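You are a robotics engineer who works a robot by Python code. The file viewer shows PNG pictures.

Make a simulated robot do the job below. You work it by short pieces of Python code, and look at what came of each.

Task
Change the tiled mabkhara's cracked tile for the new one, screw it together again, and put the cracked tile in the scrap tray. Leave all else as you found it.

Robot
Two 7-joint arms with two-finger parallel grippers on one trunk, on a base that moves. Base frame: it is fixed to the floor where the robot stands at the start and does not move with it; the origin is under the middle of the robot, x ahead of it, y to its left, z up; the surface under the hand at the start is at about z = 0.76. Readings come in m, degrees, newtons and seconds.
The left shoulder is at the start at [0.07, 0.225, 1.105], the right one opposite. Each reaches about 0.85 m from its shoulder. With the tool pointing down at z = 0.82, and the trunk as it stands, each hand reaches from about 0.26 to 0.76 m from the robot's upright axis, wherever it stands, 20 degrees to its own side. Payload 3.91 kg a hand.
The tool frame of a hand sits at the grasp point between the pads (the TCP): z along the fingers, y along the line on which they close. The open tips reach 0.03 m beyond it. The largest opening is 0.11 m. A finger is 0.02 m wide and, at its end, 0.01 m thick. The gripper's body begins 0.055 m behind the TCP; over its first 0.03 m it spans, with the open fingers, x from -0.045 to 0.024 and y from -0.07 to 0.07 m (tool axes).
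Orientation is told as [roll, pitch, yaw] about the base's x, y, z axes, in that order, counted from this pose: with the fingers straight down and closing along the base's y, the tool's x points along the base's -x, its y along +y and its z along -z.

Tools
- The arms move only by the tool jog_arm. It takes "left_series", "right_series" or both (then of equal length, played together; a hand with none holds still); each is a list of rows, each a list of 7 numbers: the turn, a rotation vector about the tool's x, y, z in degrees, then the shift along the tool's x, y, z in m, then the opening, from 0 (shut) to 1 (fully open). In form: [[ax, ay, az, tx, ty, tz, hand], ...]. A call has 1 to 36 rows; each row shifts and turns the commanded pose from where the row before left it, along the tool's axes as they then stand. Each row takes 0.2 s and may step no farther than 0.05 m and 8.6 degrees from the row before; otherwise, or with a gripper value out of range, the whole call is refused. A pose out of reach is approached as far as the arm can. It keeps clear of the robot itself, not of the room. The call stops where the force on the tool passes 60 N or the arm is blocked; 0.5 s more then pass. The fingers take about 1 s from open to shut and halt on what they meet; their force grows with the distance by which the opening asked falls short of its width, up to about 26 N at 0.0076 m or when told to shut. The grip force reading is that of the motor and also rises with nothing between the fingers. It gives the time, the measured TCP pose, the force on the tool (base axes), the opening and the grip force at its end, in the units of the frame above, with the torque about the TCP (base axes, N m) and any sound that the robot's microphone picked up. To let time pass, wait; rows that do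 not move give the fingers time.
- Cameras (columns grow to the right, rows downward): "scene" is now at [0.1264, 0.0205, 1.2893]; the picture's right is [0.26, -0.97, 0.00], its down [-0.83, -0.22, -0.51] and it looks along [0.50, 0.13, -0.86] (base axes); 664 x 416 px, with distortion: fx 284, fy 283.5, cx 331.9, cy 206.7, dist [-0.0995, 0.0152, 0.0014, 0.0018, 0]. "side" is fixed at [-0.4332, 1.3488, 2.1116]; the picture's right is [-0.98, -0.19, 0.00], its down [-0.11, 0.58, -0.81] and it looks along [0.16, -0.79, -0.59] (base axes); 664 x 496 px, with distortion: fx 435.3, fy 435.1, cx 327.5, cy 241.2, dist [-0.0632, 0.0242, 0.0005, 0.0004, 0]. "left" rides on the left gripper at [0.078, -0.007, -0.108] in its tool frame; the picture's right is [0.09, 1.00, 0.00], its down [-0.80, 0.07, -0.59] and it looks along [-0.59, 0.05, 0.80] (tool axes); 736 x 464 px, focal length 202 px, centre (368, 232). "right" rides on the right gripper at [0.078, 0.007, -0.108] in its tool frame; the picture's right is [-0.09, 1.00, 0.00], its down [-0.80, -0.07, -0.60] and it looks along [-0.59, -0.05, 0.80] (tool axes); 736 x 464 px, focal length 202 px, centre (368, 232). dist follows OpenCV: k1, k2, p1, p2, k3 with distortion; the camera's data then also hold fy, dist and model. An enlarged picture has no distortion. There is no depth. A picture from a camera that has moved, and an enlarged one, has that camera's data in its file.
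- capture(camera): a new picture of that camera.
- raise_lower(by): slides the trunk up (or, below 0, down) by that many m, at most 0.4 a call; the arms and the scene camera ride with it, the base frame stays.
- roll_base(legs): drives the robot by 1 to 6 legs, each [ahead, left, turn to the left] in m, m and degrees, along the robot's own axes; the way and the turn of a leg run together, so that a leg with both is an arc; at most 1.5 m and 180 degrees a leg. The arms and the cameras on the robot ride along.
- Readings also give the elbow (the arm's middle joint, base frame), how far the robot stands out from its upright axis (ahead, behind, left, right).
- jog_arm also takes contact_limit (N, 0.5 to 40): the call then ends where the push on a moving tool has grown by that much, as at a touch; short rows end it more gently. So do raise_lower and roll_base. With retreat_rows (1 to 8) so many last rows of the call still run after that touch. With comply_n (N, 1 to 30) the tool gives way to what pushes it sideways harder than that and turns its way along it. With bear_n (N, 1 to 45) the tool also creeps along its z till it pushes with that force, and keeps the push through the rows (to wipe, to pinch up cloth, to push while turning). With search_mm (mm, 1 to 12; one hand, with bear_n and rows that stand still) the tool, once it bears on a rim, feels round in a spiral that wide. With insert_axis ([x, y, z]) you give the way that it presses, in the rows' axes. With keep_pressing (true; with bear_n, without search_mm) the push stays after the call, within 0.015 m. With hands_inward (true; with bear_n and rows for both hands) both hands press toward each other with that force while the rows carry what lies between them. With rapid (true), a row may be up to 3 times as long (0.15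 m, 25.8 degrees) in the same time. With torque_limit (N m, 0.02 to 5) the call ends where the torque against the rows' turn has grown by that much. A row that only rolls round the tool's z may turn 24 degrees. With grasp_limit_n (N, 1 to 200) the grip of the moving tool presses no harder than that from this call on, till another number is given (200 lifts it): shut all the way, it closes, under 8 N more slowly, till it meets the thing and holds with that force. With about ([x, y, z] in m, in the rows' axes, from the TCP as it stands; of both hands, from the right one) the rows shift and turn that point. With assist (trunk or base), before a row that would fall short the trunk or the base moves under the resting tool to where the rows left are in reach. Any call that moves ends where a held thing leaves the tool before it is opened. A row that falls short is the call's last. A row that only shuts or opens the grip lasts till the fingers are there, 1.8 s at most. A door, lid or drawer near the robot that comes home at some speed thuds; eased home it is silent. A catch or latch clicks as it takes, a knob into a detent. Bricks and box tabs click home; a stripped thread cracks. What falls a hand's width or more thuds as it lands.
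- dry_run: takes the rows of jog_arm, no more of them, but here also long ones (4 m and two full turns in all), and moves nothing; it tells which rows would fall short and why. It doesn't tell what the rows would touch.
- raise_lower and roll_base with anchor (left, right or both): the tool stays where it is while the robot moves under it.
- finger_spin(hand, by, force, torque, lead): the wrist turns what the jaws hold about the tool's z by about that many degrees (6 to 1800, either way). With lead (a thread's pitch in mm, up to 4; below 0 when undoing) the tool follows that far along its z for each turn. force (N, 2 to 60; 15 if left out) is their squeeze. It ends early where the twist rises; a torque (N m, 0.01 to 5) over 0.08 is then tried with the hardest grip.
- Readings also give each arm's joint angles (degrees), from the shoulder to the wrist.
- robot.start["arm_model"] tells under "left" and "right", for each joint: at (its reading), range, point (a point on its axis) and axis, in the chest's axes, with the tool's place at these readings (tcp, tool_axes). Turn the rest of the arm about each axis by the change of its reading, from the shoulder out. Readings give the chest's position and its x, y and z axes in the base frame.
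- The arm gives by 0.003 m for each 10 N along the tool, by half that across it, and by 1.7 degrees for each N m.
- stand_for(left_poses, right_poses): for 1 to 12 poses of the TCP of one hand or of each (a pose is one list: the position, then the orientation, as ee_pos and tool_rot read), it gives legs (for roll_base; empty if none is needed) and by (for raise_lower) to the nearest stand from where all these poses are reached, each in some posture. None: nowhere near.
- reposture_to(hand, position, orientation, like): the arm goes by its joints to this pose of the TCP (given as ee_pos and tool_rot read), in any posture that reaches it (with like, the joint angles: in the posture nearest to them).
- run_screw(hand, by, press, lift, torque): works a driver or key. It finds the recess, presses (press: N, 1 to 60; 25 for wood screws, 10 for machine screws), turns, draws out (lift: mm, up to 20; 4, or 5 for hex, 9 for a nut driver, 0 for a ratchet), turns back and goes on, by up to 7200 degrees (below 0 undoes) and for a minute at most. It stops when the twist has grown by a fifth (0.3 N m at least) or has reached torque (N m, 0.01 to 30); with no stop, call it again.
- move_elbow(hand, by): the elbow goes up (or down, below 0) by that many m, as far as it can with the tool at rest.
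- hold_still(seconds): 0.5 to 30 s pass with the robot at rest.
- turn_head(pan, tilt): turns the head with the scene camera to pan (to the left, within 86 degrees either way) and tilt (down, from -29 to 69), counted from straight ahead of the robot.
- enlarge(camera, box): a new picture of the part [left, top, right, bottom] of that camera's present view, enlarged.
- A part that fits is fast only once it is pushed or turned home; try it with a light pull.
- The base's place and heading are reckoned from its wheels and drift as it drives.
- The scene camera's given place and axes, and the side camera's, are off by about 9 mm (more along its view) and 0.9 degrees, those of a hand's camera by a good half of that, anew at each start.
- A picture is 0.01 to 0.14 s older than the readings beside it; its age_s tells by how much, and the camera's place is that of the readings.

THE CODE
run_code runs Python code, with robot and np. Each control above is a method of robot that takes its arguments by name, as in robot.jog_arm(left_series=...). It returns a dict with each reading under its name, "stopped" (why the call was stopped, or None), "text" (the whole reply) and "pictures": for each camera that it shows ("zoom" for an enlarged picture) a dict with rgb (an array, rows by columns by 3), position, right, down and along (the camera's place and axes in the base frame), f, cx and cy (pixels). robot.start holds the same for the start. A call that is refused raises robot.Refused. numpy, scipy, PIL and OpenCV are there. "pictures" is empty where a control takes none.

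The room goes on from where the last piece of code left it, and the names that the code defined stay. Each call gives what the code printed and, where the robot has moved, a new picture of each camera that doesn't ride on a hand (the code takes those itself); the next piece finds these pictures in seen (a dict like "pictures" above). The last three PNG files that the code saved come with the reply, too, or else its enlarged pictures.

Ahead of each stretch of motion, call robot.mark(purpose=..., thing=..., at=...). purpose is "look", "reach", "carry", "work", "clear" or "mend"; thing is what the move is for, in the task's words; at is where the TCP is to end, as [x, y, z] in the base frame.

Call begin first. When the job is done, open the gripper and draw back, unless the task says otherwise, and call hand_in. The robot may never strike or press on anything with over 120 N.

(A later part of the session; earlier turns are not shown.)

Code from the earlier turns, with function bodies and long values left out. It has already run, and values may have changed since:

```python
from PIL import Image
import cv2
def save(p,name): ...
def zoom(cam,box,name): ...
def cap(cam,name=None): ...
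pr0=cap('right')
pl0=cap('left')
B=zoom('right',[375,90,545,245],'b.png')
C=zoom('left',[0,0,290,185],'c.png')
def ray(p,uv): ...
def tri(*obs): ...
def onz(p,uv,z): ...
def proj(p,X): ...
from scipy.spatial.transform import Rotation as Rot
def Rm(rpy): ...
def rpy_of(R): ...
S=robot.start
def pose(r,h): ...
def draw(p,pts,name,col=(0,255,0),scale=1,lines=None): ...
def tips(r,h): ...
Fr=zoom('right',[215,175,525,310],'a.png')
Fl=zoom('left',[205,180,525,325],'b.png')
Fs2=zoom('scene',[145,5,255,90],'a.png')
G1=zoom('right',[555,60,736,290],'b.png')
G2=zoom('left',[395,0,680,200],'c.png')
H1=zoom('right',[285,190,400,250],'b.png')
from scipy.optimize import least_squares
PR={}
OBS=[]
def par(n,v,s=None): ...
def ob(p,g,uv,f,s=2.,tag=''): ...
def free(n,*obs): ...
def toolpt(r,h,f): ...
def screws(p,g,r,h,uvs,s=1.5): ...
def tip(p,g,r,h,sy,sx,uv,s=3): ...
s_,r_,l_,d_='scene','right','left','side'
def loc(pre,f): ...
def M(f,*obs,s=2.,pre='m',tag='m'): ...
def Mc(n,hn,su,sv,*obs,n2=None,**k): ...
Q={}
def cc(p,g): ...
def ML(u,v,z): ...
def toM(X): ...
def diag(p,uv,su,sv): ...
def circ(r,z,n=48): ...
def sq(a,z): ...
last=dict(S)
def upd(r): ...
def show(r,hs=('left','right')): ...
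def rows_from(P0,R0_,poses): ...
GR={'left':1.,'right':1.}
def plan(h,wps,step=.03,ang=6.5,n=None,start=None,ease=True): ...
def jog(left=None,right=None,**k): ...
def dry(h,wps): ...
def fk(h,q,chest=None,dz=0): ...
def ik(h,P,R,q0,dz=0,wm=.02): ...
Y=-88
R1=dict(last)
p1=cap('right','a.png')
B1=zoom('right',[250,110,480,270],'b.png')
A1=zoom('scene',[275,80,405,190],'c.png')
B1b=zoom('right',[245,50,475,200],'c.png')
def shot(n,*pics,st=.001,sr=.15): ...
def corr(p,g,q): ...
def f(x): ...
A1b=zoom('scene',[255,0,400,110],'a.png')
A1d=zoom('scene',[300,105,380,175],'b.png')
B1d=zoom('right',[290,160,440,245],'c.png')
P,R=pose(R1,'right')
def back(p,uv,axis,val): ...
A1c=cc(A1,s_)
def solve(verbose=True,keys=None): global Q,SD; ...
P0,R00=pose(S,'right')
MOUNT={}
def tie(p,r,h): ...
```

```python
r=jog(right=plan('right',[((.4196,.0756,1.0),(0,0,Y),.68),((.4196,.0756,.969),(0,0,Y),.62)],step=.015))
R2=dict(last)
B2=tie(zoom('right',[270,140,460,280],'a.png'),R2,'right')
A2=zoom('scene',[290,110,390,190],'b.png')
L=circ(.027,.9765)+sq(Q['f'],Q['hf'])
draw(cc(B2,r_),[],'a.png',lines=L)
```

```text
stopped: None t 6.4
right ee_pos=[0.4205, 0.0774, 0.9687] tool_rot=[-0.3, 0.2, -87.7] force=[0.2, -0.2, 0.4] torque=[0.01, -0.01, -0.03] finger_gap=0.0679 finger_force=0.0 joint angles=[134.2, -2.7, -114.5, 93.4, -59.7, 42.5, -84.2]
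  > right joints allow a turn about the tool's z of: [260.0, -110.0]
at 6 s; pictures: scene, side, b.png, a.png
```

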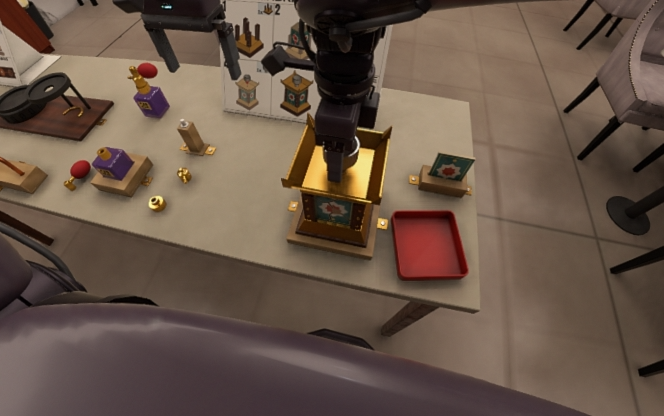

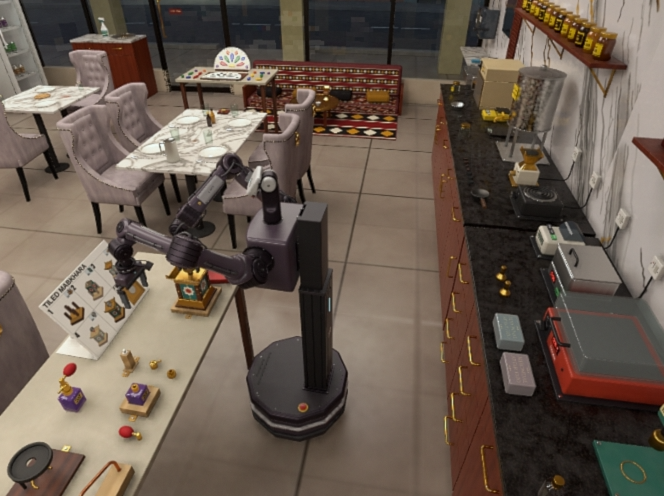

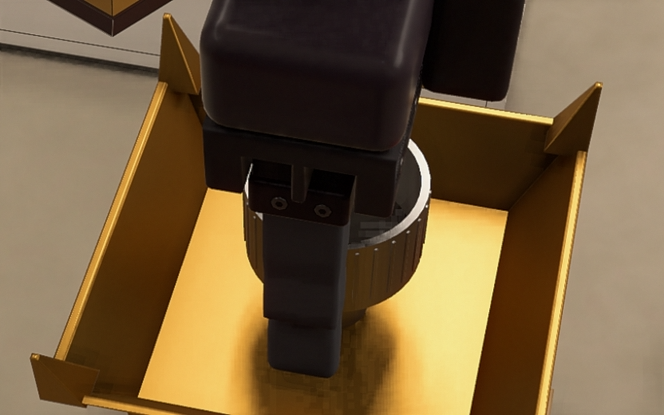

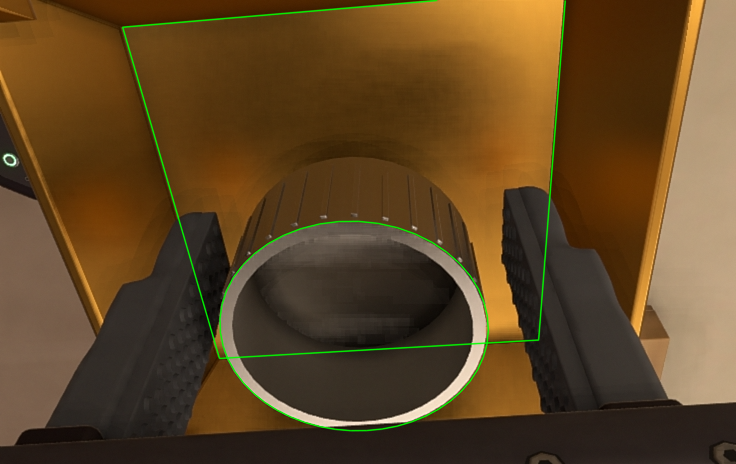

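```python
CMD={'left':pose(S,'left'),'right':(np.array([.4206,.0775,.9685]),Rm((-0.1,.1,-87.8)))}
def integ(PR_,rows):
    P,R=PR_
    for w in rows:
        P=P+R@np.array(w[3:6]); R=R@Rot.from_rotvec(w[:3],degrees=True).as_matrix()
    return P,R
_plan=plan
def plan(h,wps,**k):
    k.setdefault('start',CMD[h]); return _plan(h,wps,**k)
_jog=jog
def jog(left=None,right=None,**k):
    r=_jog(left,right,**k)
    for h,rows in (('left',left),('right',right)):
        if rows:
            CMD[h]=integ(CMD[h],rows) if not r['stopped'] and not any(x in k for x in('bear_n','comply_n')) else pose(r,h)
            print('  meas-cmd',h,(pose(r,h)[0]-CMD[h][0])*1000)
    return r
robot.mark(purpose='work',thing='screw cup of the mabkhara',at=[.4196,.0757,.98])
r=jog(right=plan('right',[((.4196,.0757,.9685),(0,0,Y),.53)],n=2))
r=upd(robot.finger_spin(hand='right',by=-360,force=20,torque=1.0,lead=-2.0)); show(r,['right'])
R3=dict(last)
B3=tie(zoom('right',[270,140,460,280],'a.png'),R3,'right')
A3=zoom('scene',[290,110,390,190],'b.png')
draw(cc(B3,r_),[],'a.png',lines=L)
```

```text
stopped: None t 7.5
right ee_pos=[0.4186, 0.0733, 0.9689] tool_rot=[0.3, 0.2, -88.1] force=[-0.4, 0.2, -0.3] torque=[0.03, -0.02, -0.02] finger_gap=0.0578 finger_force=0.0 joint angles=[134.4, -1.9, -114.2, 94.6, -59.8, 41.7, -83.4]
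  > right joints allow a turn about the tool's z of: [260.0, -110.0]
  meas-cmd right [-1.  -2.4  0.4]
stopped: None t 37.5
right ee_pos=[0.42, 0.0768, 0.9703] tool_rot=[0.0, 0.5, -87.7] force=[0.4, -0.8, 0.0] torque=[0.02, -0.01, 0.0] finger_gap=0.0685 finger_force=0.1 joint angles=[128.5, -0.7, -108.0, 92.0, -69.3, 37.6, -88.7]
  > fingers rolled: -360.0
  > strokes: 4
at 38 s; pictures: scene, side, b.png, a.png
```

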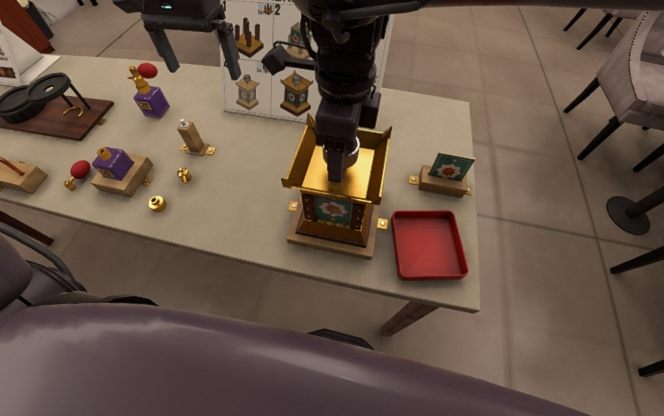

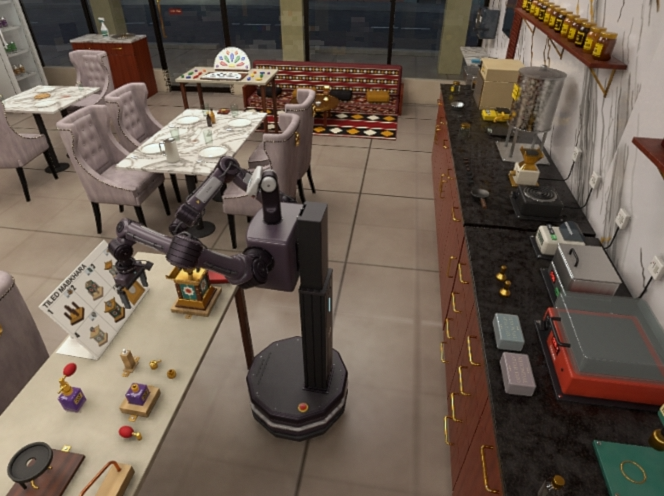

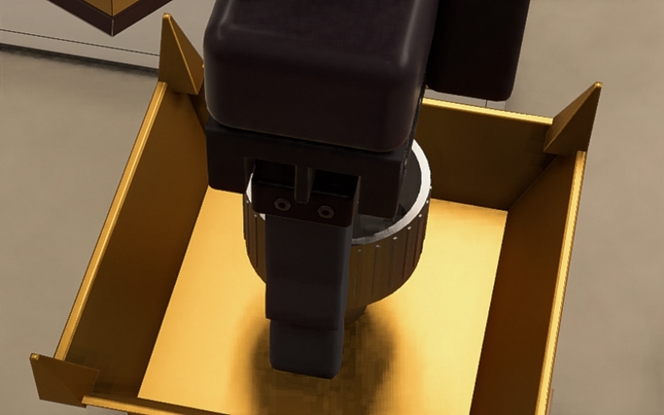

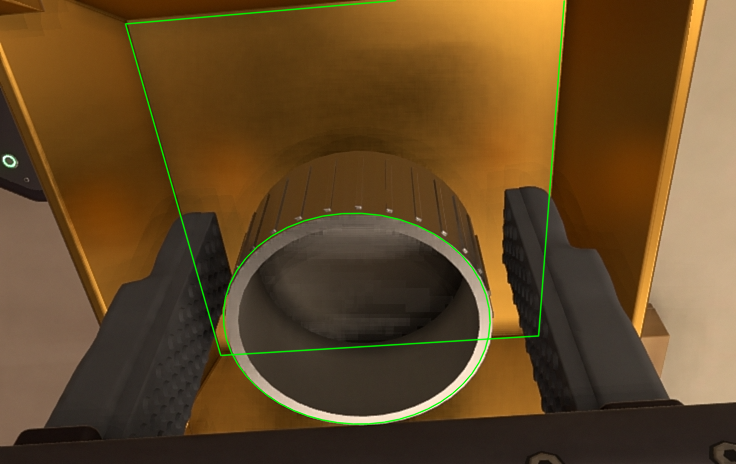

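```python
def crop(p,box,k=6): 
    return cv2.resize(np.ascontiguousarray(p['rgb'][box[1]:box[3],box[0]:box[2]]).astype(np.uint8),None,fx=k,fy=k,interpolation=cv2.INTER_CUBIC)
Image.fromarray(np.hstack([crop(A2,(340,150,450,330),4),crop(A3,(340,150,450,330),4)])).save('a.png')
for p in (A2,A3):
    g=p['rgb'].astype(float).mean(2)
    print([ (c,int(np.argmax(g[205:260,c]))+205) for c in (365,375,385,395)], [round(float((g[215:260,c].clip(120)-120)@np.arange(215,260)/((g[215:260,c].clip(120)-120).sum())),1) for c in (365,375,385,395)])
c2=cc(A2,s_); print(proj(c2,ML(-.025,0,.9765))-proj(c2,ML(-.025,0,.9775)), proj(cc(A2,s_),ML(0,0,.9765)),proj(cc(A3,s_),ML(0,0,.9765)))
```

```text
code24:6: RuntimeWarning: invalid value encountered in scalar divide
  print([ (c,int(np.argmax(g[205:260,c]))+205) for c in (365,375,385,395)], [round(float((g[215:260,c].clip(120)-120)@np.arange(215,260)/((g[215:260,c].clip(120)-120).sum())),1) for c in (365,375,385,395)])
[(365, 240), (375, 249), (385, 233), (395, 227)] [nan, 249.0, 233.3, 230.5]
[(365, 238), (375, 234), (385, 235), (395, 225)] [nan, nan, nan, 229.3]
[-0.0905  2.3832] [337.5214 176.4636] [337.2239 176.4012]
at 38 s; pictures: a.png
```

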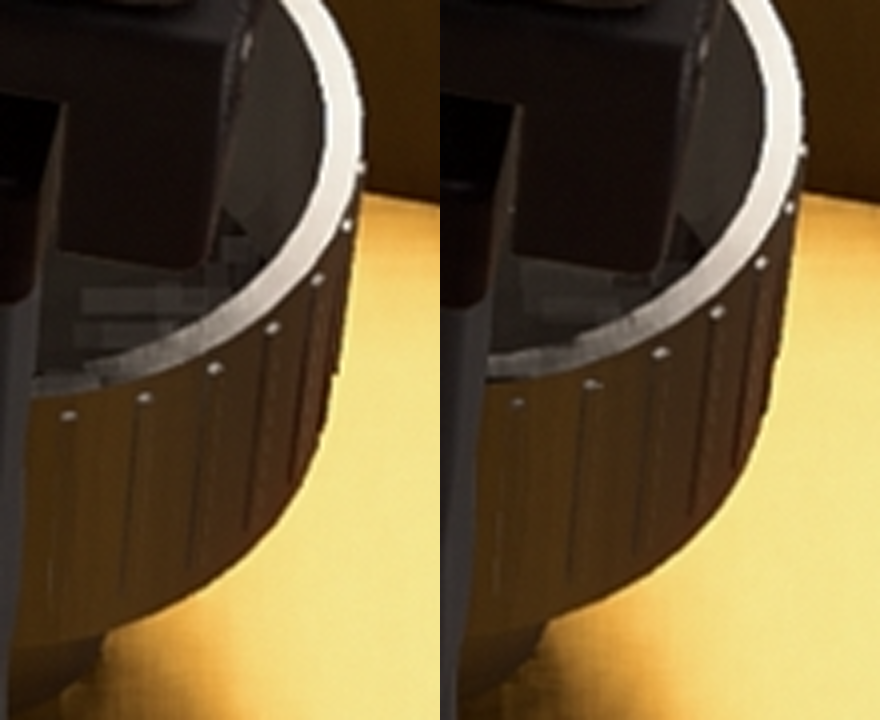

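```python
r=upd(robot.finger_spin(hand='right',by=-1800,force=20,lead=-1.5)); show(r,['right'])
R4=dict(last)
B4=tie(zoom('right',[270,140,460,280],'a.png'),R4,'right')
A4=zoom('scene',[290,110,390,190],'b.png')
zs4=zoom('side',[155,240,240,320],'c.png')
```

```text
stopped: None t 106.0
right ee_pos=[0.4197, 0.0757, 0.9739] tool_rot=[-0.3, 0.9, 3.2] force=[-0.2, 0.0, -0.5] torque=[0.0, -0.04, 0.01] finger_gap=0.0682 finger_force=0.1 joint angles=[138.8, -4.3, -118.8, 93.9, -53.1, 47.1, -172.3]
  > fingers rolled: -990.0
  > strokes: 7
at 106 s; pictures: scene, side, a.png, b.png, c.png
```

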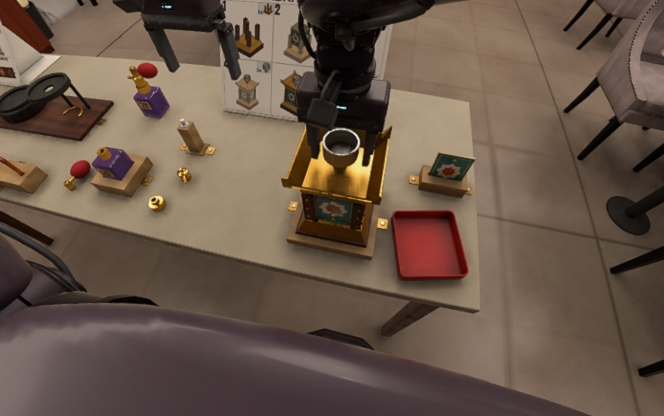

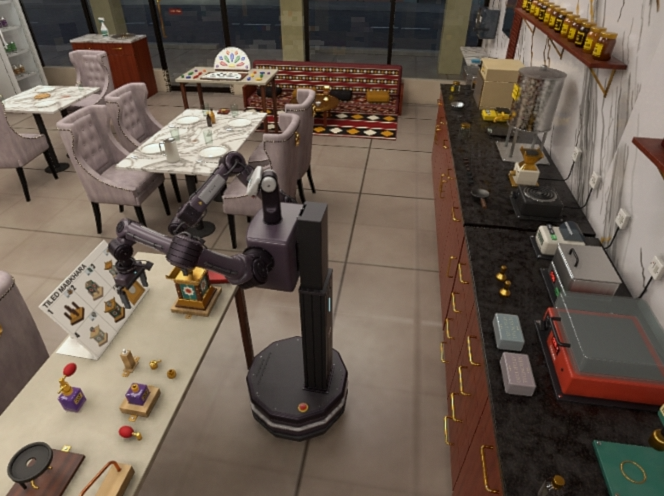

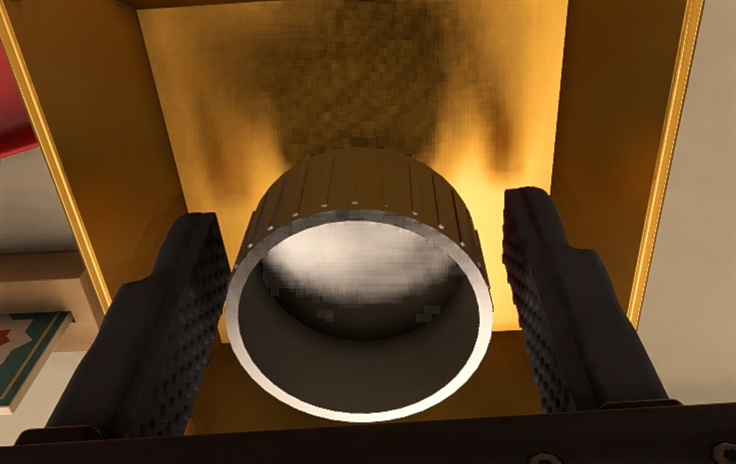

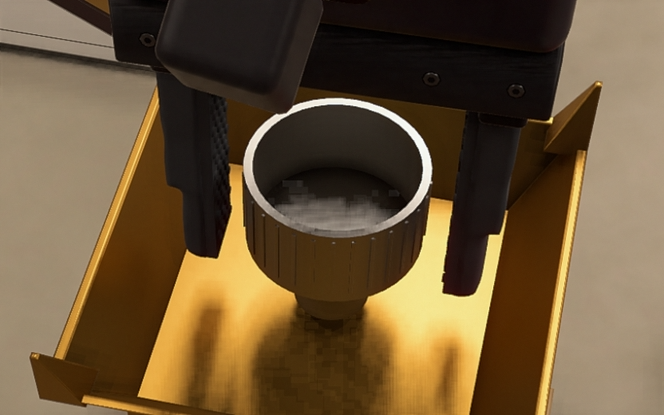

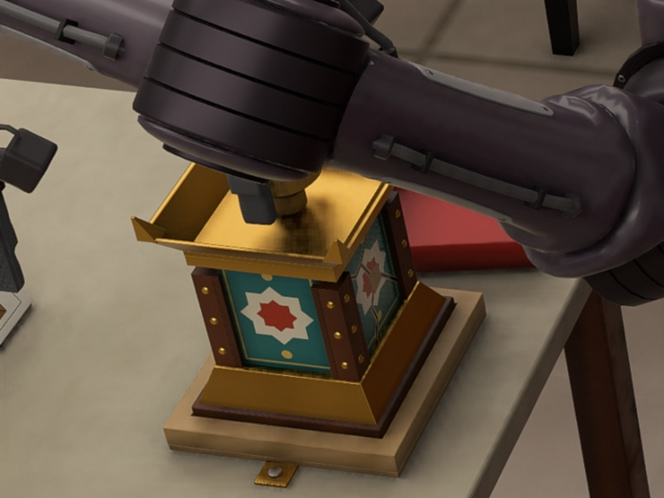

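```python
print(r['text'])
Image.fromarray(np.hstack([crop(A2,(340,150,450,330),4),crop(A4,(340,150,450,330),4)])).save('a.png')
draw(cc(A4,s_),[],'b.png',lines=circ(.027,.9765+.0056)+sq(Q['f'],Q['hf']),scale=1.5)
```

```text
t: 106.0
left_ee_pos: [0.4945, 0.3334, 1.0385]
left_tool_rot: [-0.1, 0.1, 0.1]
left_force: [0.4, 0.0, 0.1]
left_mean force: [-0.07, 0.08, 0.33]
left_torque: [-0.03, -0.04, 0.03]
left_finger_gap: 0.11
left_finger_force: 0.1
left_joint angles: [-27.8, 142.6, 31.2, 92.1, -78.1, 44.2, 124.4]
left_elbow: [0.1986, 0.3976, 1.3121]
right_ee_pos: [0.4197, 0.0757, 0.9739]
right_tool_rot: [-0.3, 0.9, 3.2]
right_force: [-0.2, 0.0, -0.5]
right_mean force: [-0.92, 0.11, -0.41]
right_torque: [0.0, -0.04, 0.01]
right_finger_gap: 0.0682
right_finger_force: 0.1
right_joint angles: [138.8, -4.3, -118.8, 93.9, -53.1, 47.1, -172.3]
right_elbow: [0.2733, -0.1822, 1.3217]
trunk travel left (down, up): [-0.6, 0.34]
robot x, y, heading: [0.0018, 0.0028, -0.1]
stands out: [0.547, 0.265, 0.481, 0.284]
chest position: [0.0043, 0.0019, 1.1046]
chest axes: [[1.0, 0.0, -0.0039], [0.0, 1.0, -0.0017], [0.0039, 0.0017, 1.0]]
head pan, tilt: [14.8, 58.9]
fingers rolled: -990.0
strokes: 7
at 106 s; pictures: a.png, b.png
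```

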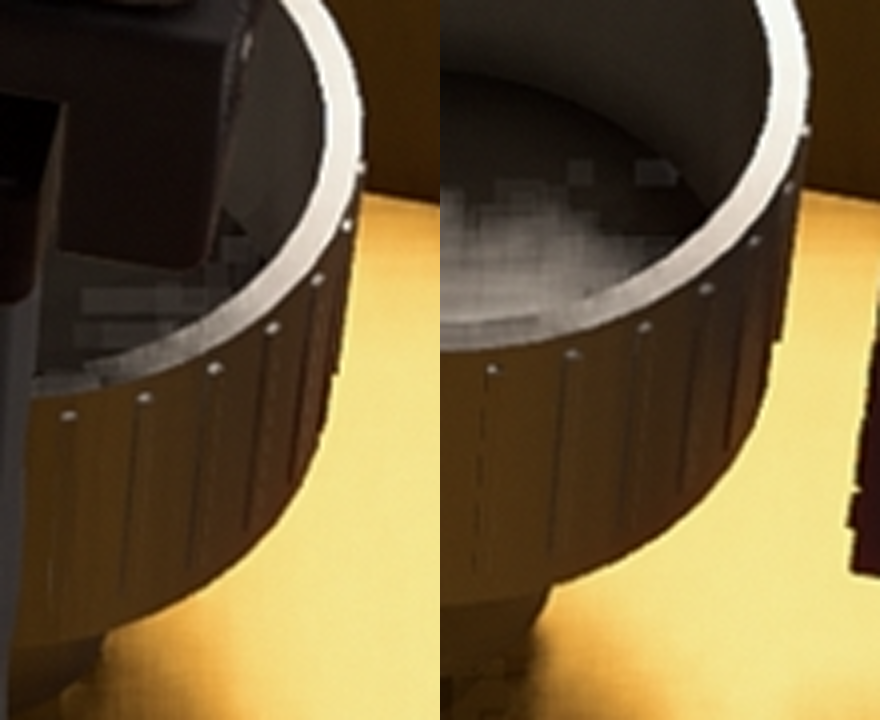

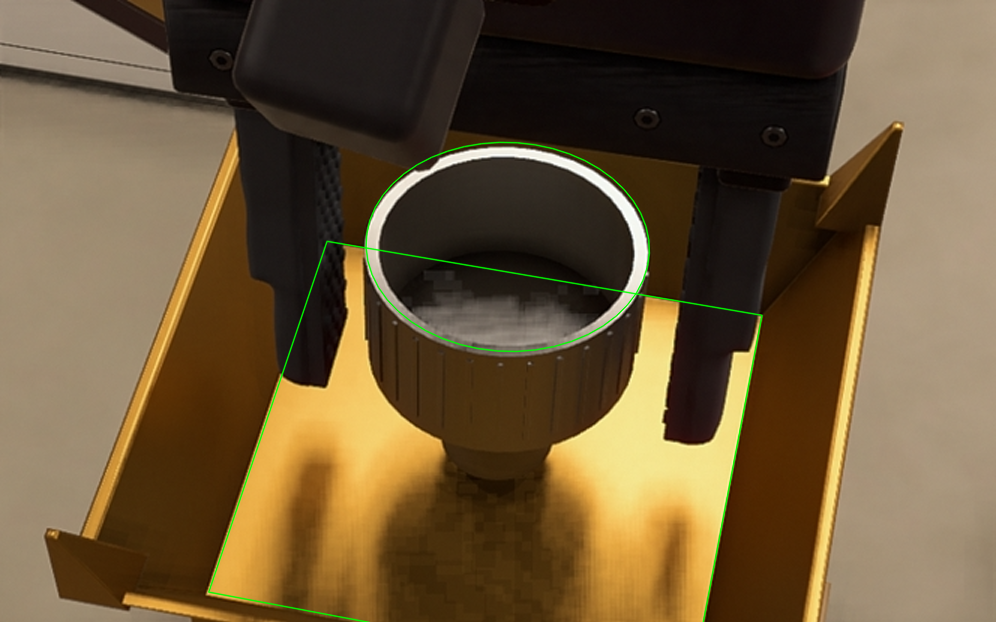

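```python
r=upd(robot.finger_spin(hand='right',by=-1800,force=20,lead=-1.25)); show(r,['right'])
R5=dict(last)
B5=tie(zoom('right',[270,140,460,280],'a.png'),R5,'right')
A5=zoom('scene',[290,110,390,190],'b.png')
zs5=zoom('side',[155,240,240,320],'c.png')
```

```text
stopped: it has come off its thread and is still held t 157.3
right ee_pos=[0.4206, 0.0769, 0.9793] tool_rot=[-0.6, 0.0, 3.6] force=[0.0, 0.0, -0.8] torque=[-0.02, -0.01, 0.01] finger_gap=0.0538 finger_force=17.5 joint angles=[142.7, -5.7, -121.8, 94.8, -47.0, 49.1, -169.0]
  > fingers rolled: -600.0
  > strokes: 6
  > stopped: it has come off its thread and is still held
at 157 s; pictures: scene, side, a.png, b.png, c.png
```

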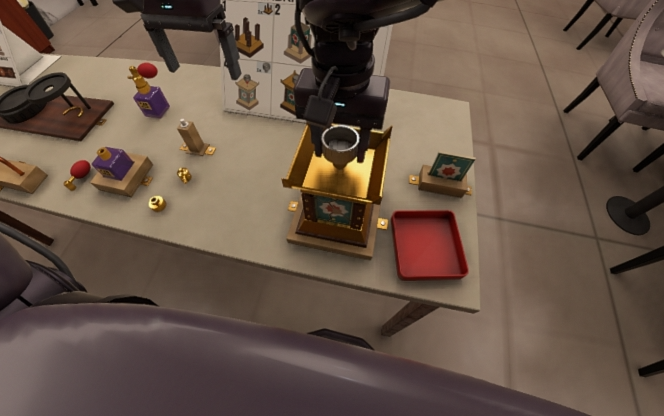

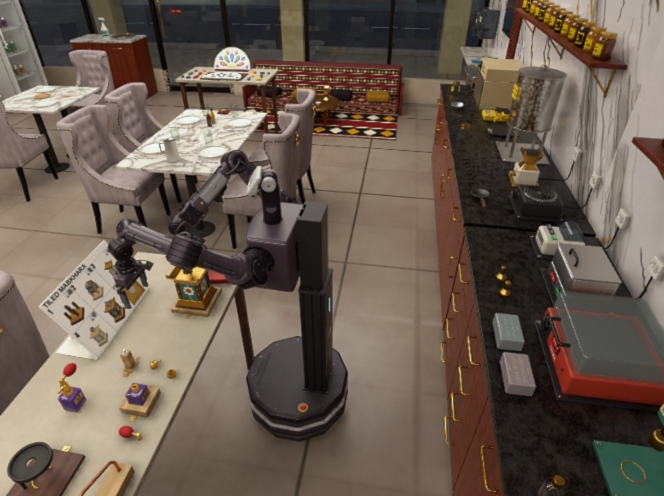

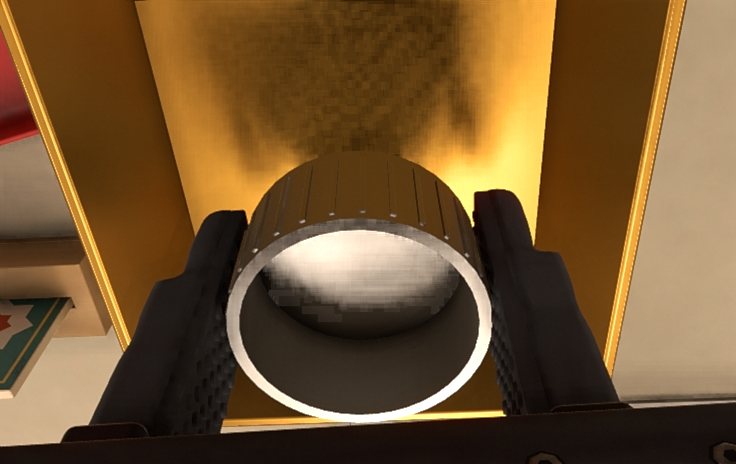

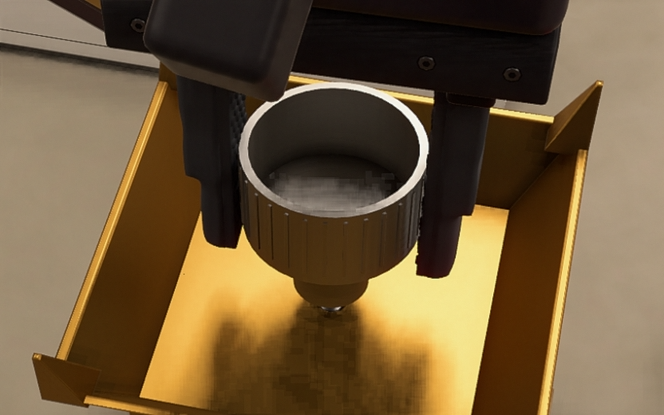

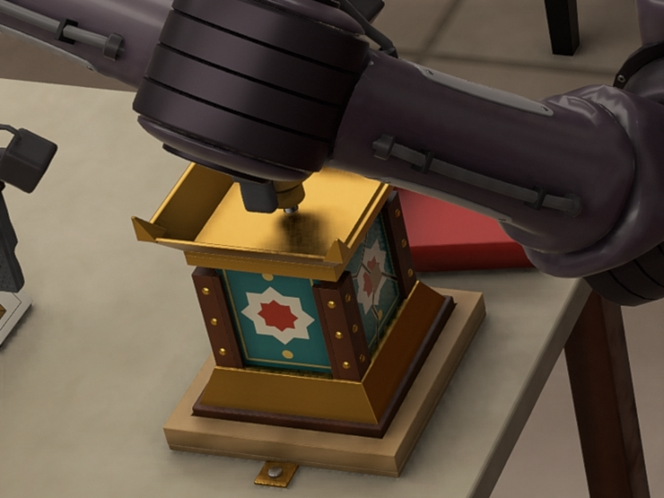

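```python
def fitrim(p,uvs,x0,rad=.027):
    f=lambda x:[np.linalg.norm(onz(p,uv,x[2])[:2]-x[:2])-rad for uv in uvs]
    r=least_squares(f,x0); return r.x,r.fun
X,e=fitrim(cc(B5,r_),[(227,325),(492,315),(360,219),(362,421)],[.42,.076,.985]); P,R=pose(R5,'right'); print(X,e,R.T@(X-P))
X,e=fitrim(cc(A5,s_),[(238,147),(427,153),(333,83),(333,216)],[.42,.076,.985]); print(X,e,R.T@(X-P))
CMD['right']=pose(last,'right'); GR['right']=0.
robot.mark(purpose='carry',thing='screw cup of the mabkhara',at=[.605,-.01,.81])
rows=plan('right',[((.4206,.0769,1.005),(0,0,3),0),((.44,.068,1.045),(0,0,-8),0),((.56,.005,1.04),(0,0,-62),0),((.603,-.009,.97),(0,0,-86),0),((.605,-.01,.83),(0,0,Y),0)],step=.028,ang=7)
print(len(rows)); r=jog(right=rows,grasp_limit_n=20)
R6=dict(last)
p6=tie(cap('right','a.png'),R6,'right')
B6=tie(zoom('right',[270,140,460,280],'b.png'),R6,'right')
A6=zoom('scene',[345,90,435,170],'c.png')
```

```text
[0.4233 0.0771 0.9837] [ 0.0004  0.0004 -0.0005 -0.0004] [-0.0027 -0.     -0.0044]
[0.4283 0.0795 0.9784] [ 0.0005  0.0005 -0.0005 -0.0006] [-0.0078  0.0021  0.0009]
23
stopped: None t 162.4
right ee_pos=[0.6038, -0.0099, 0.8306] tool_rot=[0.3, -0.1, -87.6] force=[0.2, 0.2, -0.5] torque=[0.01, 0.03, -0.02] finger_gap=0.0538 finger_force=17.5 joint angles=[105.8, -6.9, -130.8, 52.8, -62.9, 37.2, -119.1]
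  > right joints allow a turn about the tool's z of: [310.0, -70.0]
  meas-cmd right [-1.2  0.1  0.6]
at 162 s; pictures: scene, side, a.png, b.png, c.png
```

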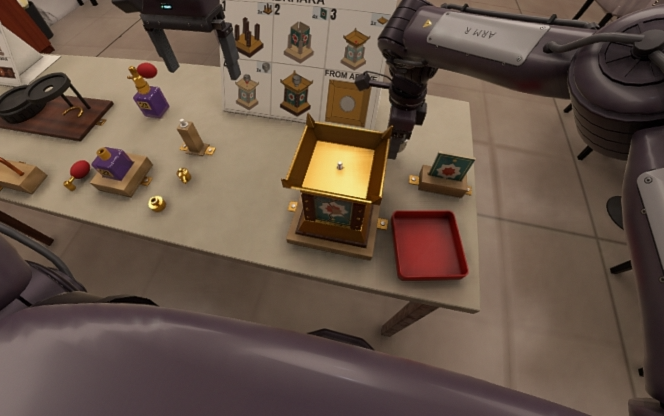

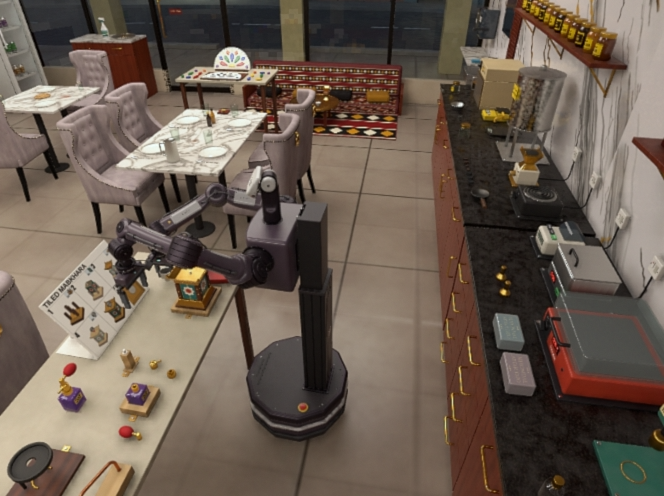

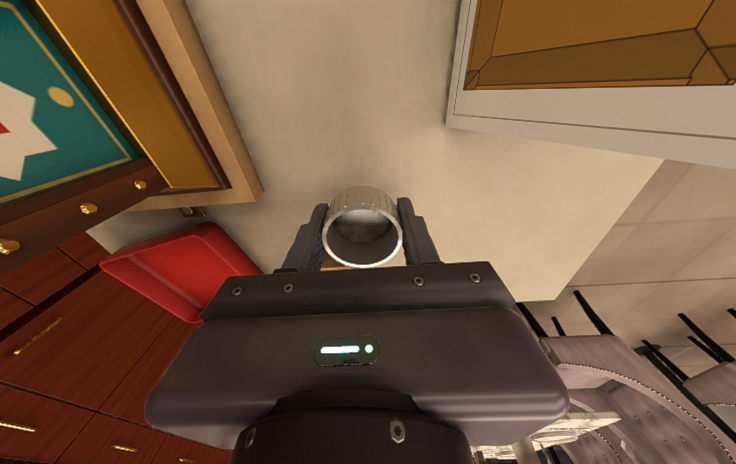

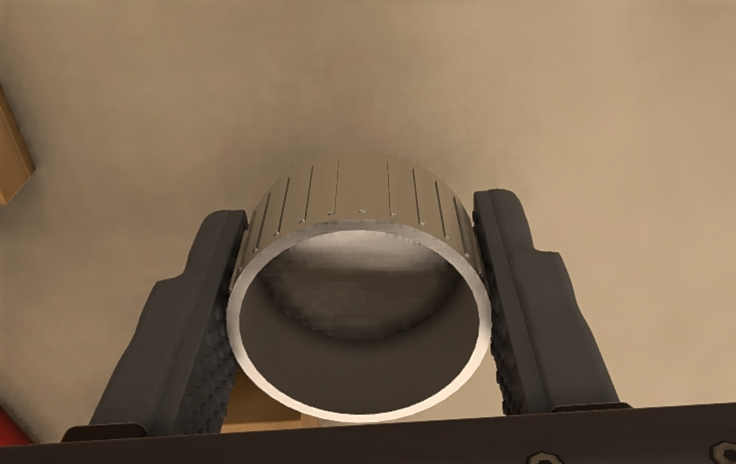

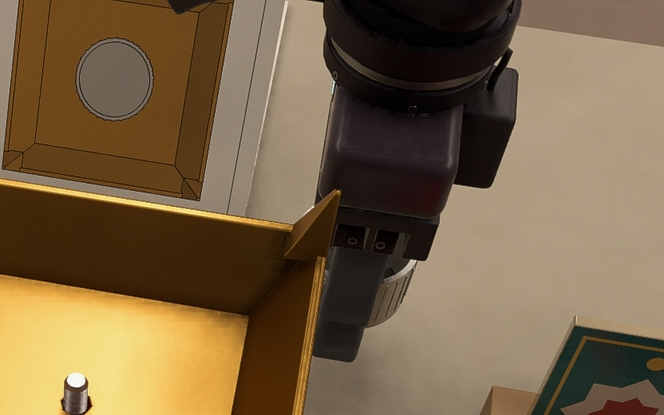

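```python
def fitrim2(sets,x0,rad=.027):
    def f(x):
        n=np.array([x[3],x[4],1.]); n/=np.linalg.norm(n); out=[]
        for p,uvs in sets:
            for uv in uvs:
                o,d=ray(p,uv); X=o+d*((x[:3]-o)@n)/(d@n); out.append(np.linalg.norm(X-x[:3])-rad)
        return out
    r=least_squares(f,[*x0,0,0],x_scale=[1e-3]*3+[1e-2]*2); return r.x,r.fun
x,e=fitrim2([(cc(B5,r_),[(227,325),(492,315),(360,219),(362,421)]),(cc(A5,s_),[(238,147),(427,153),(333,83),(333,216)])],[.42,.076,.985])
P,R=pose(R5,'right'); n=np.array([x[3],x[4],1.]); n/=np.linalg.norm(n)
print(x,e,'rim in tool',R.T@(x[:3]-P),'axis in tool',R.T@n, 'foot in tool',R.T@(x[:3]-.056*n-P))
x4,e=fitrim2([(cc(B4,r_),[(226,318),(493,312),(360,209),(362,421)]),(cc(A4,s_),[(243,166),(432,172),(337,98),(337,237)])],[.42,.076,.985]);print(x4,e)
cup_n=R.T@n
# stud + hole
A7=zoom('scene',[320,148,360,183],'a.png')
A8=zoom('scene',[275,105,400,205],'b.png')
```

```text
[0.4221 0.0779 0.9852 0.0286 0.0789] [ 0.0003 -0.0004 -0.0004  0.      0.0004 -0.0003 -0.      0.0003] rim in tool [-0.0015  0.0008 -0.0059] axis in tool [-0.0334  0.0662 -0.9972] foot in tool [ 0.0003 -0.0029  0.05  ]
[ 0.4197  0.0759  0.9806  0.0123 -0.0413] [-0.0001  0.      0.     -0.0001  0.0001  0.0002  0.0001 -0.    ]
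at 162 s; pictures: a.png, b.png
```

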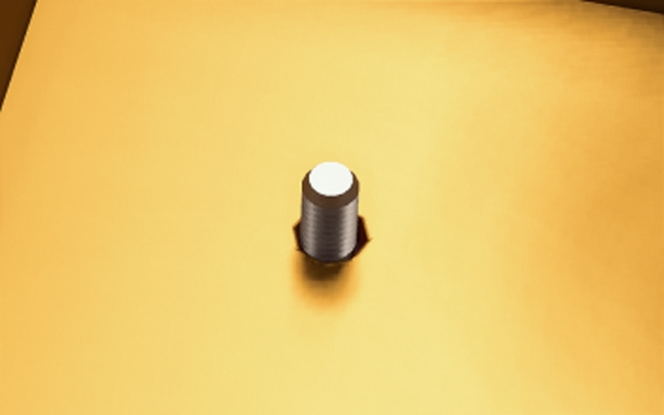

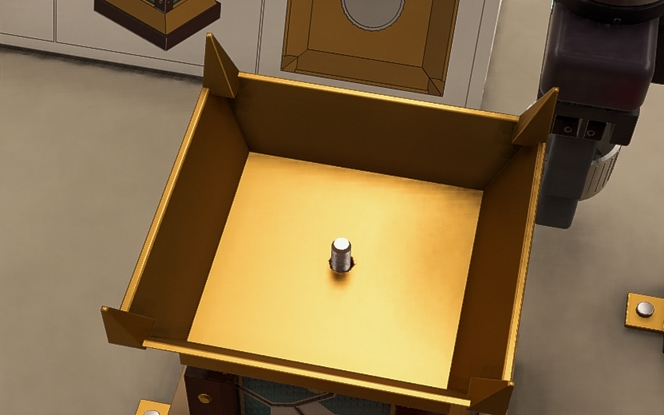

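```python
Rc=Rm((0,0,Y))@Rot.from_euler('y',-1.9,degrees=True).as_matrix()
rows=plan('right',[((.605,-.01,.816),Rc,0)],n=2,ease=False)+[[0,0,0,0,0,.002,0]]*6
r=jog(right=rows,contact_limit=2.5)
```

```text
stopped: stopped in row 8 (right hand): the force on the tool changed by as much as was asked; the commanded pose now lies on the row's line, as far along as the tool got t 164.8
right ee_pos=[0.6059, -0.0088, 0.8079] tool_rot=[-0.2, -1.7, -88.1] force=[0.5, -0.6, -0.1] torque=[0.0, 0.01, 0.0] finger_gap=0.0538 finger_force=17.8 joint angles=[101.0, -9.0, -129.4, 46.9, -66.7, 34.4, -122.7]
  > right joints allow a turn about the tool's z of: [310.0, -60.0]
  > stopped in row 8 (right hand): the force on the tool changed by as much as was asked; the commanded pose now lies on the row's line, as far along as the tool got
  meas-cmd right [0. 0. 0.]
at 165 s; pictures: scene, side
```

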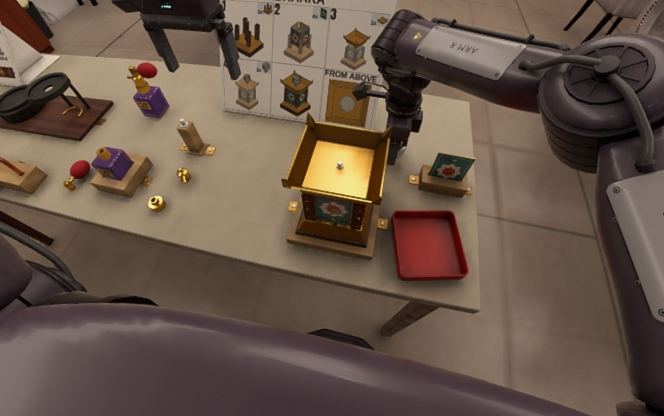

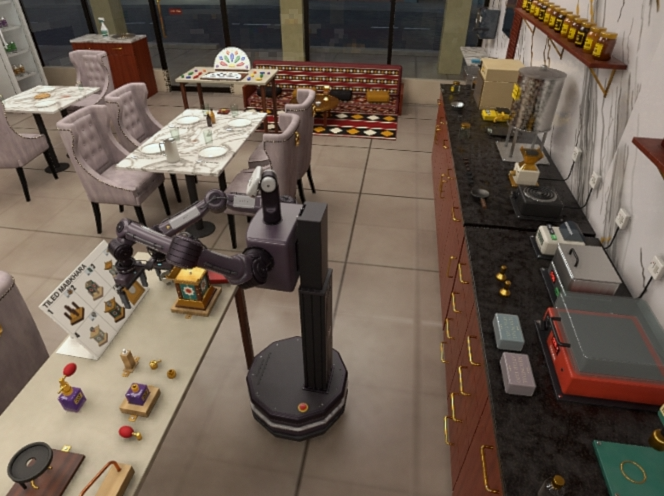

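```python
CUP_REL=dict(last)
W1=zoom('scene',[300,183,360,213],'a.png')
W2=zoom('scene',[320,115,380,145],'b.png')
W3=tie(zoom('left',[90,30,200,120],'c.png'),last,'left')
```

```text
at 165 s; pictures: a.png, b.png, c.png
```

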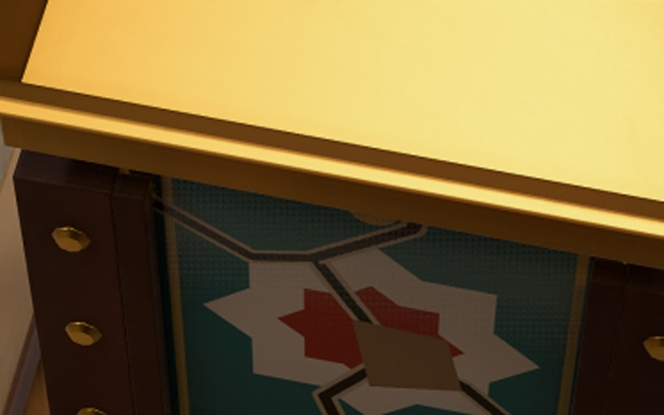

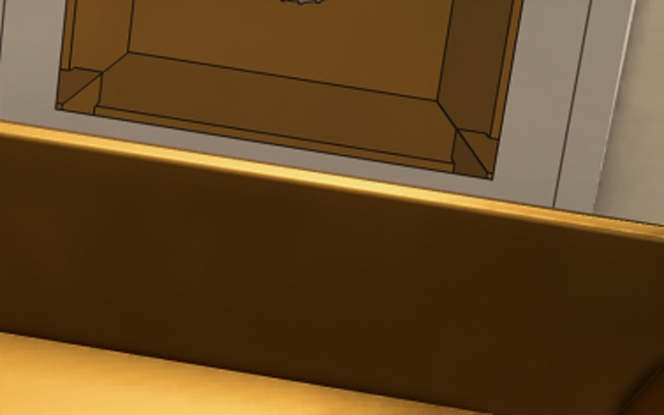

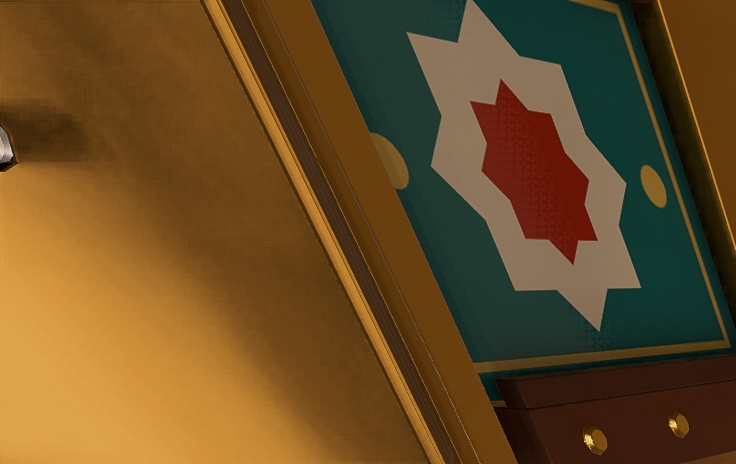

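```python
def line_az(p,uv,ax,sg):
    o,d=ray(p,uv); o2=toM(o); d2=toM(o+d)-o2
    return np.array([sg*o2[ax],o2[2]]),np.array([sg*d2[ax],d2[2]])
def inter(ls):
    M_=np.zeros((2,2));b=np.zeros(2)
    for o,d in ls:
        d=d/np.linalg.norm(d);P_=np.eye(2)-np.outer(d,d);M_+=P_;b+=P_@o
    X=np.linalg.solve(M_,b);return X,[round(float(((X-o)[0]*d[1]-(X-o)[1]*d[0])/np.linalg.norm(d)),4) for o,d in ls]
w1,w2,w3,b1=cc(W1,s_),cc(W2,s_),cc(W3,l_),cc(B1b,r_)
inn=inter([line_az(w1,(330,151),0,-1),line_az(w2,(330,187),0,1),line_az(w3,(312,230),1,1),line_az(b1,(350,173),1,1)])
out=inter([line_az(w1,(330,172),0,-1),line_az(w2,(330,171),0,1),line_az(w3,(330,230),1,1),line_az(b1,(350,160),1,1)])
print(inn,out); d=inn[0]-[Q['f'],Q['hf']]; print(np.degrees(np.arctan2(d[0],d[1])),np.linalg.norm(d),np.linalg.norm(inn[0]-out[0]))
def onv(p,uv,v):
    o,d=ray(p,uv); o2=toM(o); d2=toM(o+d)-o2; return o2+d2*(v-o2[1])/d2[1]
for v in (.045,.047,.049): print(v,onv(w3,(653,187),v),onv(w3,(389,161),v),onv(w3,(726,346),v))
```

```text
(array([0.0686, 0.9439]), [-0.0005, 0.0002, 0.0007, -0.0002]) (array([0.0717, 0.9441]), [-0.0003, 0.0003, 0.0006, -0.0004])
38.22768316441959 0.029675193198581005 0.0030710895445720107
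0.045 [0.0003 0.045  0.8224] [0.0001 0.045  0.8948] [0.0324 0.045  0.8141]
0.047 [0.0003 0.047  0.8255] [0.0001 0.047  0.8972] [0.0321 0.047  0.8173]
0.049 [0.0003 0.049  0.8286] [0.0001 0.049  0.8996] [0.0318 0.049  0.8205]
at 165 s; pictures: none, as the robot has not moved
```

```python
RL=Rm((-38.2,0,2.0)); PG=ML(0,.0751,.9498); zL=RL[:,2]
robot.mark(purpose='clear',thing='screw cup of the mabkhara',at=[.57,-.05,.98])
GR['right']=.49
r=jog(right=[[0,0,0,0,0,0,.66]])
Pc=CMD['right'][0].copy()
B7=tie(zoom('right',[270,140,460,280],'c.png'),last,'right'); R7=dict(last)
robot.mark(purpose='reach',thing='crown of the mabkhara',at=list(PG))
rl=plan('left',[(PG-zL*.075+[.008,.015,0],(-32,0,1.7),.4),(PG-zL*.035,RL,.24)],step=.022,n=13)
rr=plan('right',[(Pc+[0,0,.05],None,.66),(Pc+[-.005,-.008,.11],(0,0,Y),.55),((.57,-.05,.98),(0,0,Y),.3)],n=13)
r=jog(left=rl,right=rr)
L1=dict(last)
pl1=tie(cap('left','a.png'),L1,'left')
A9=zoom('scene',[230,90,400,215],'b.png')
```

```text
stopped: None t 165.5
right ee_pos=[0.6048, -0.0099, 0.8093] tool_rot=[-0.2, -1.7, -88.1] force=[-0.3, 0.3, -0.4] torque=[0.01, -0.02, 0.02] finger_gap=0.0728 finger_force=0.1 joint angles=[101.2, -8.8, -129.3, 47.3, -66.8, 34.2, -122.7]
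  > right joints allow a turn about the tool's z of: [310.0, -60.0]
  meas-cmd right [-1.1 -1.1  1.4]
stopped: None t 169.8
left ee_pos=[0.4155, 0.1694, 0.979] tool_rot=[-38.3, 0.1, 1.8] force=[-0.1, 0.5, 0.0] torque=[-0.02, 0.01, -0.03] finger_gap=0.0262 finger_force=0.1 joint angles=[-32.9, 112.2, 41.6, 123.2, -47.6, 39.5, 158.4]
right ee_pos=[0.5683, -0.0506, 0.9808] tool_rot=[0.3, -0.3, -87.9] force=[0.5, 0.2, -0.3] torque=[0.03, -0.02, -0.01] finger_gap=0.0328 finger_force=0.2 joint angles=[125.1, 4.2, -124.5, 69.2, -74.1, 43.0, -121.8]
  > left joints allow a turn about the tool's z of: [350.0, -10.0]
  > right joints allow a turn about the tool's z of: [300.0, -70.0]
  meas-cmd left [-0.8001 -3.0719  1.695 ]
  meas-cmd right [-1.7 -0.6  0.8]
at 170 s; pictures: scene, side, c.png, a.png, b.png
```

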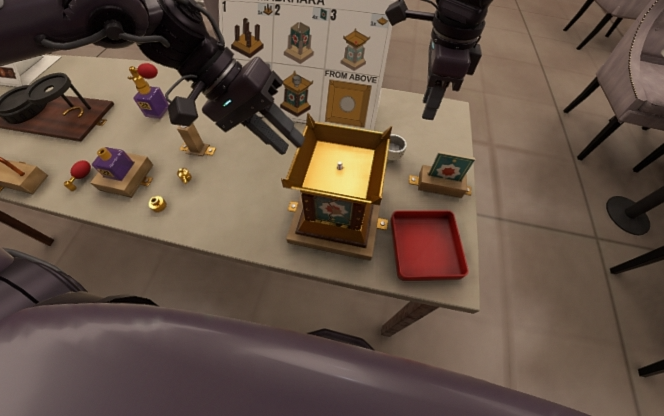

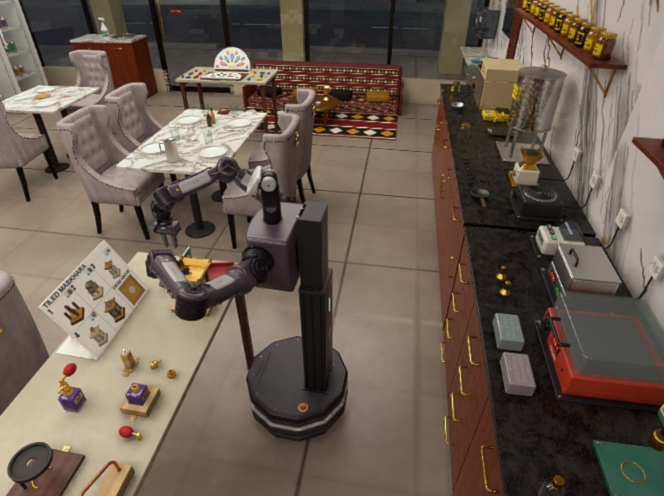

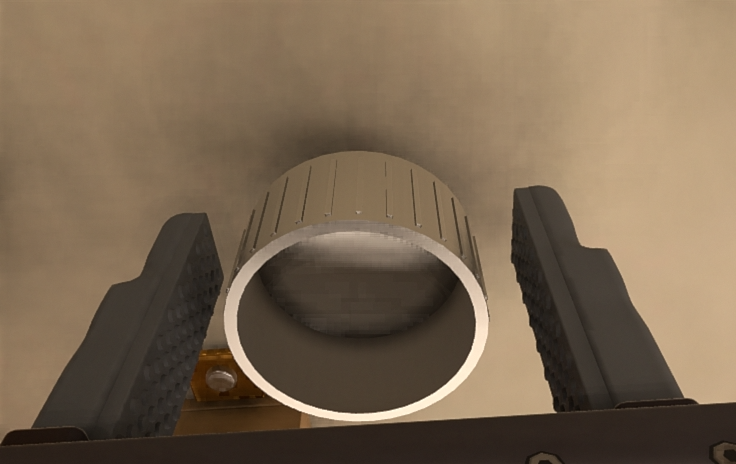

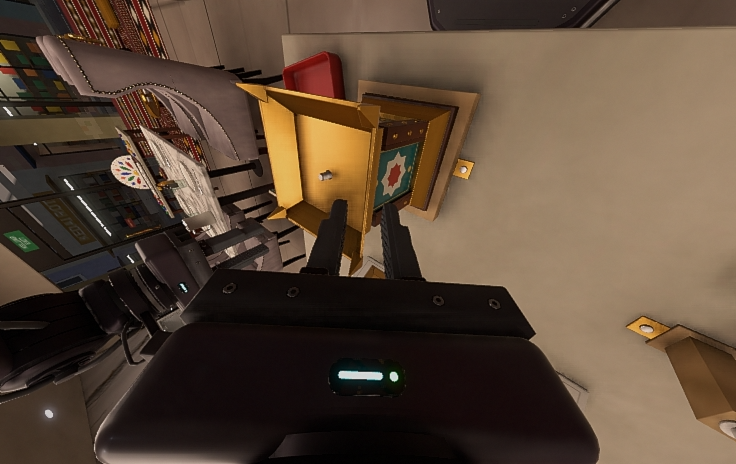

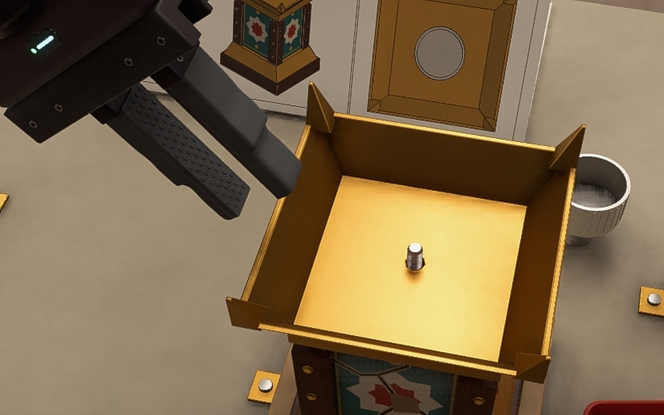

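```python
C1=tie(zoom('left',[235,75,465,280],'c.png'),L1,'left')
draw(cc(C1,l_),[ML(i*Q['s'],j*Q['s'],Q['hs']) for i in(1,-1) for j in (1,-1)],'a.png',lines=sq(Q['f'],Q['hf'])+sq(.0686,.9439)+sq(.0717,.9441),scale=1.5)
r=robot.capture(camera='left'); print(r['left_ee_pos'] if 'left_ee_pos' in r else r['text'])
P,R=pose(L1,'left'); print(R.T@(PG-P))
```

```text
taken
[-0.001   0.0035  0.0344]
at 170 s; pictures: c.png, a.png
```

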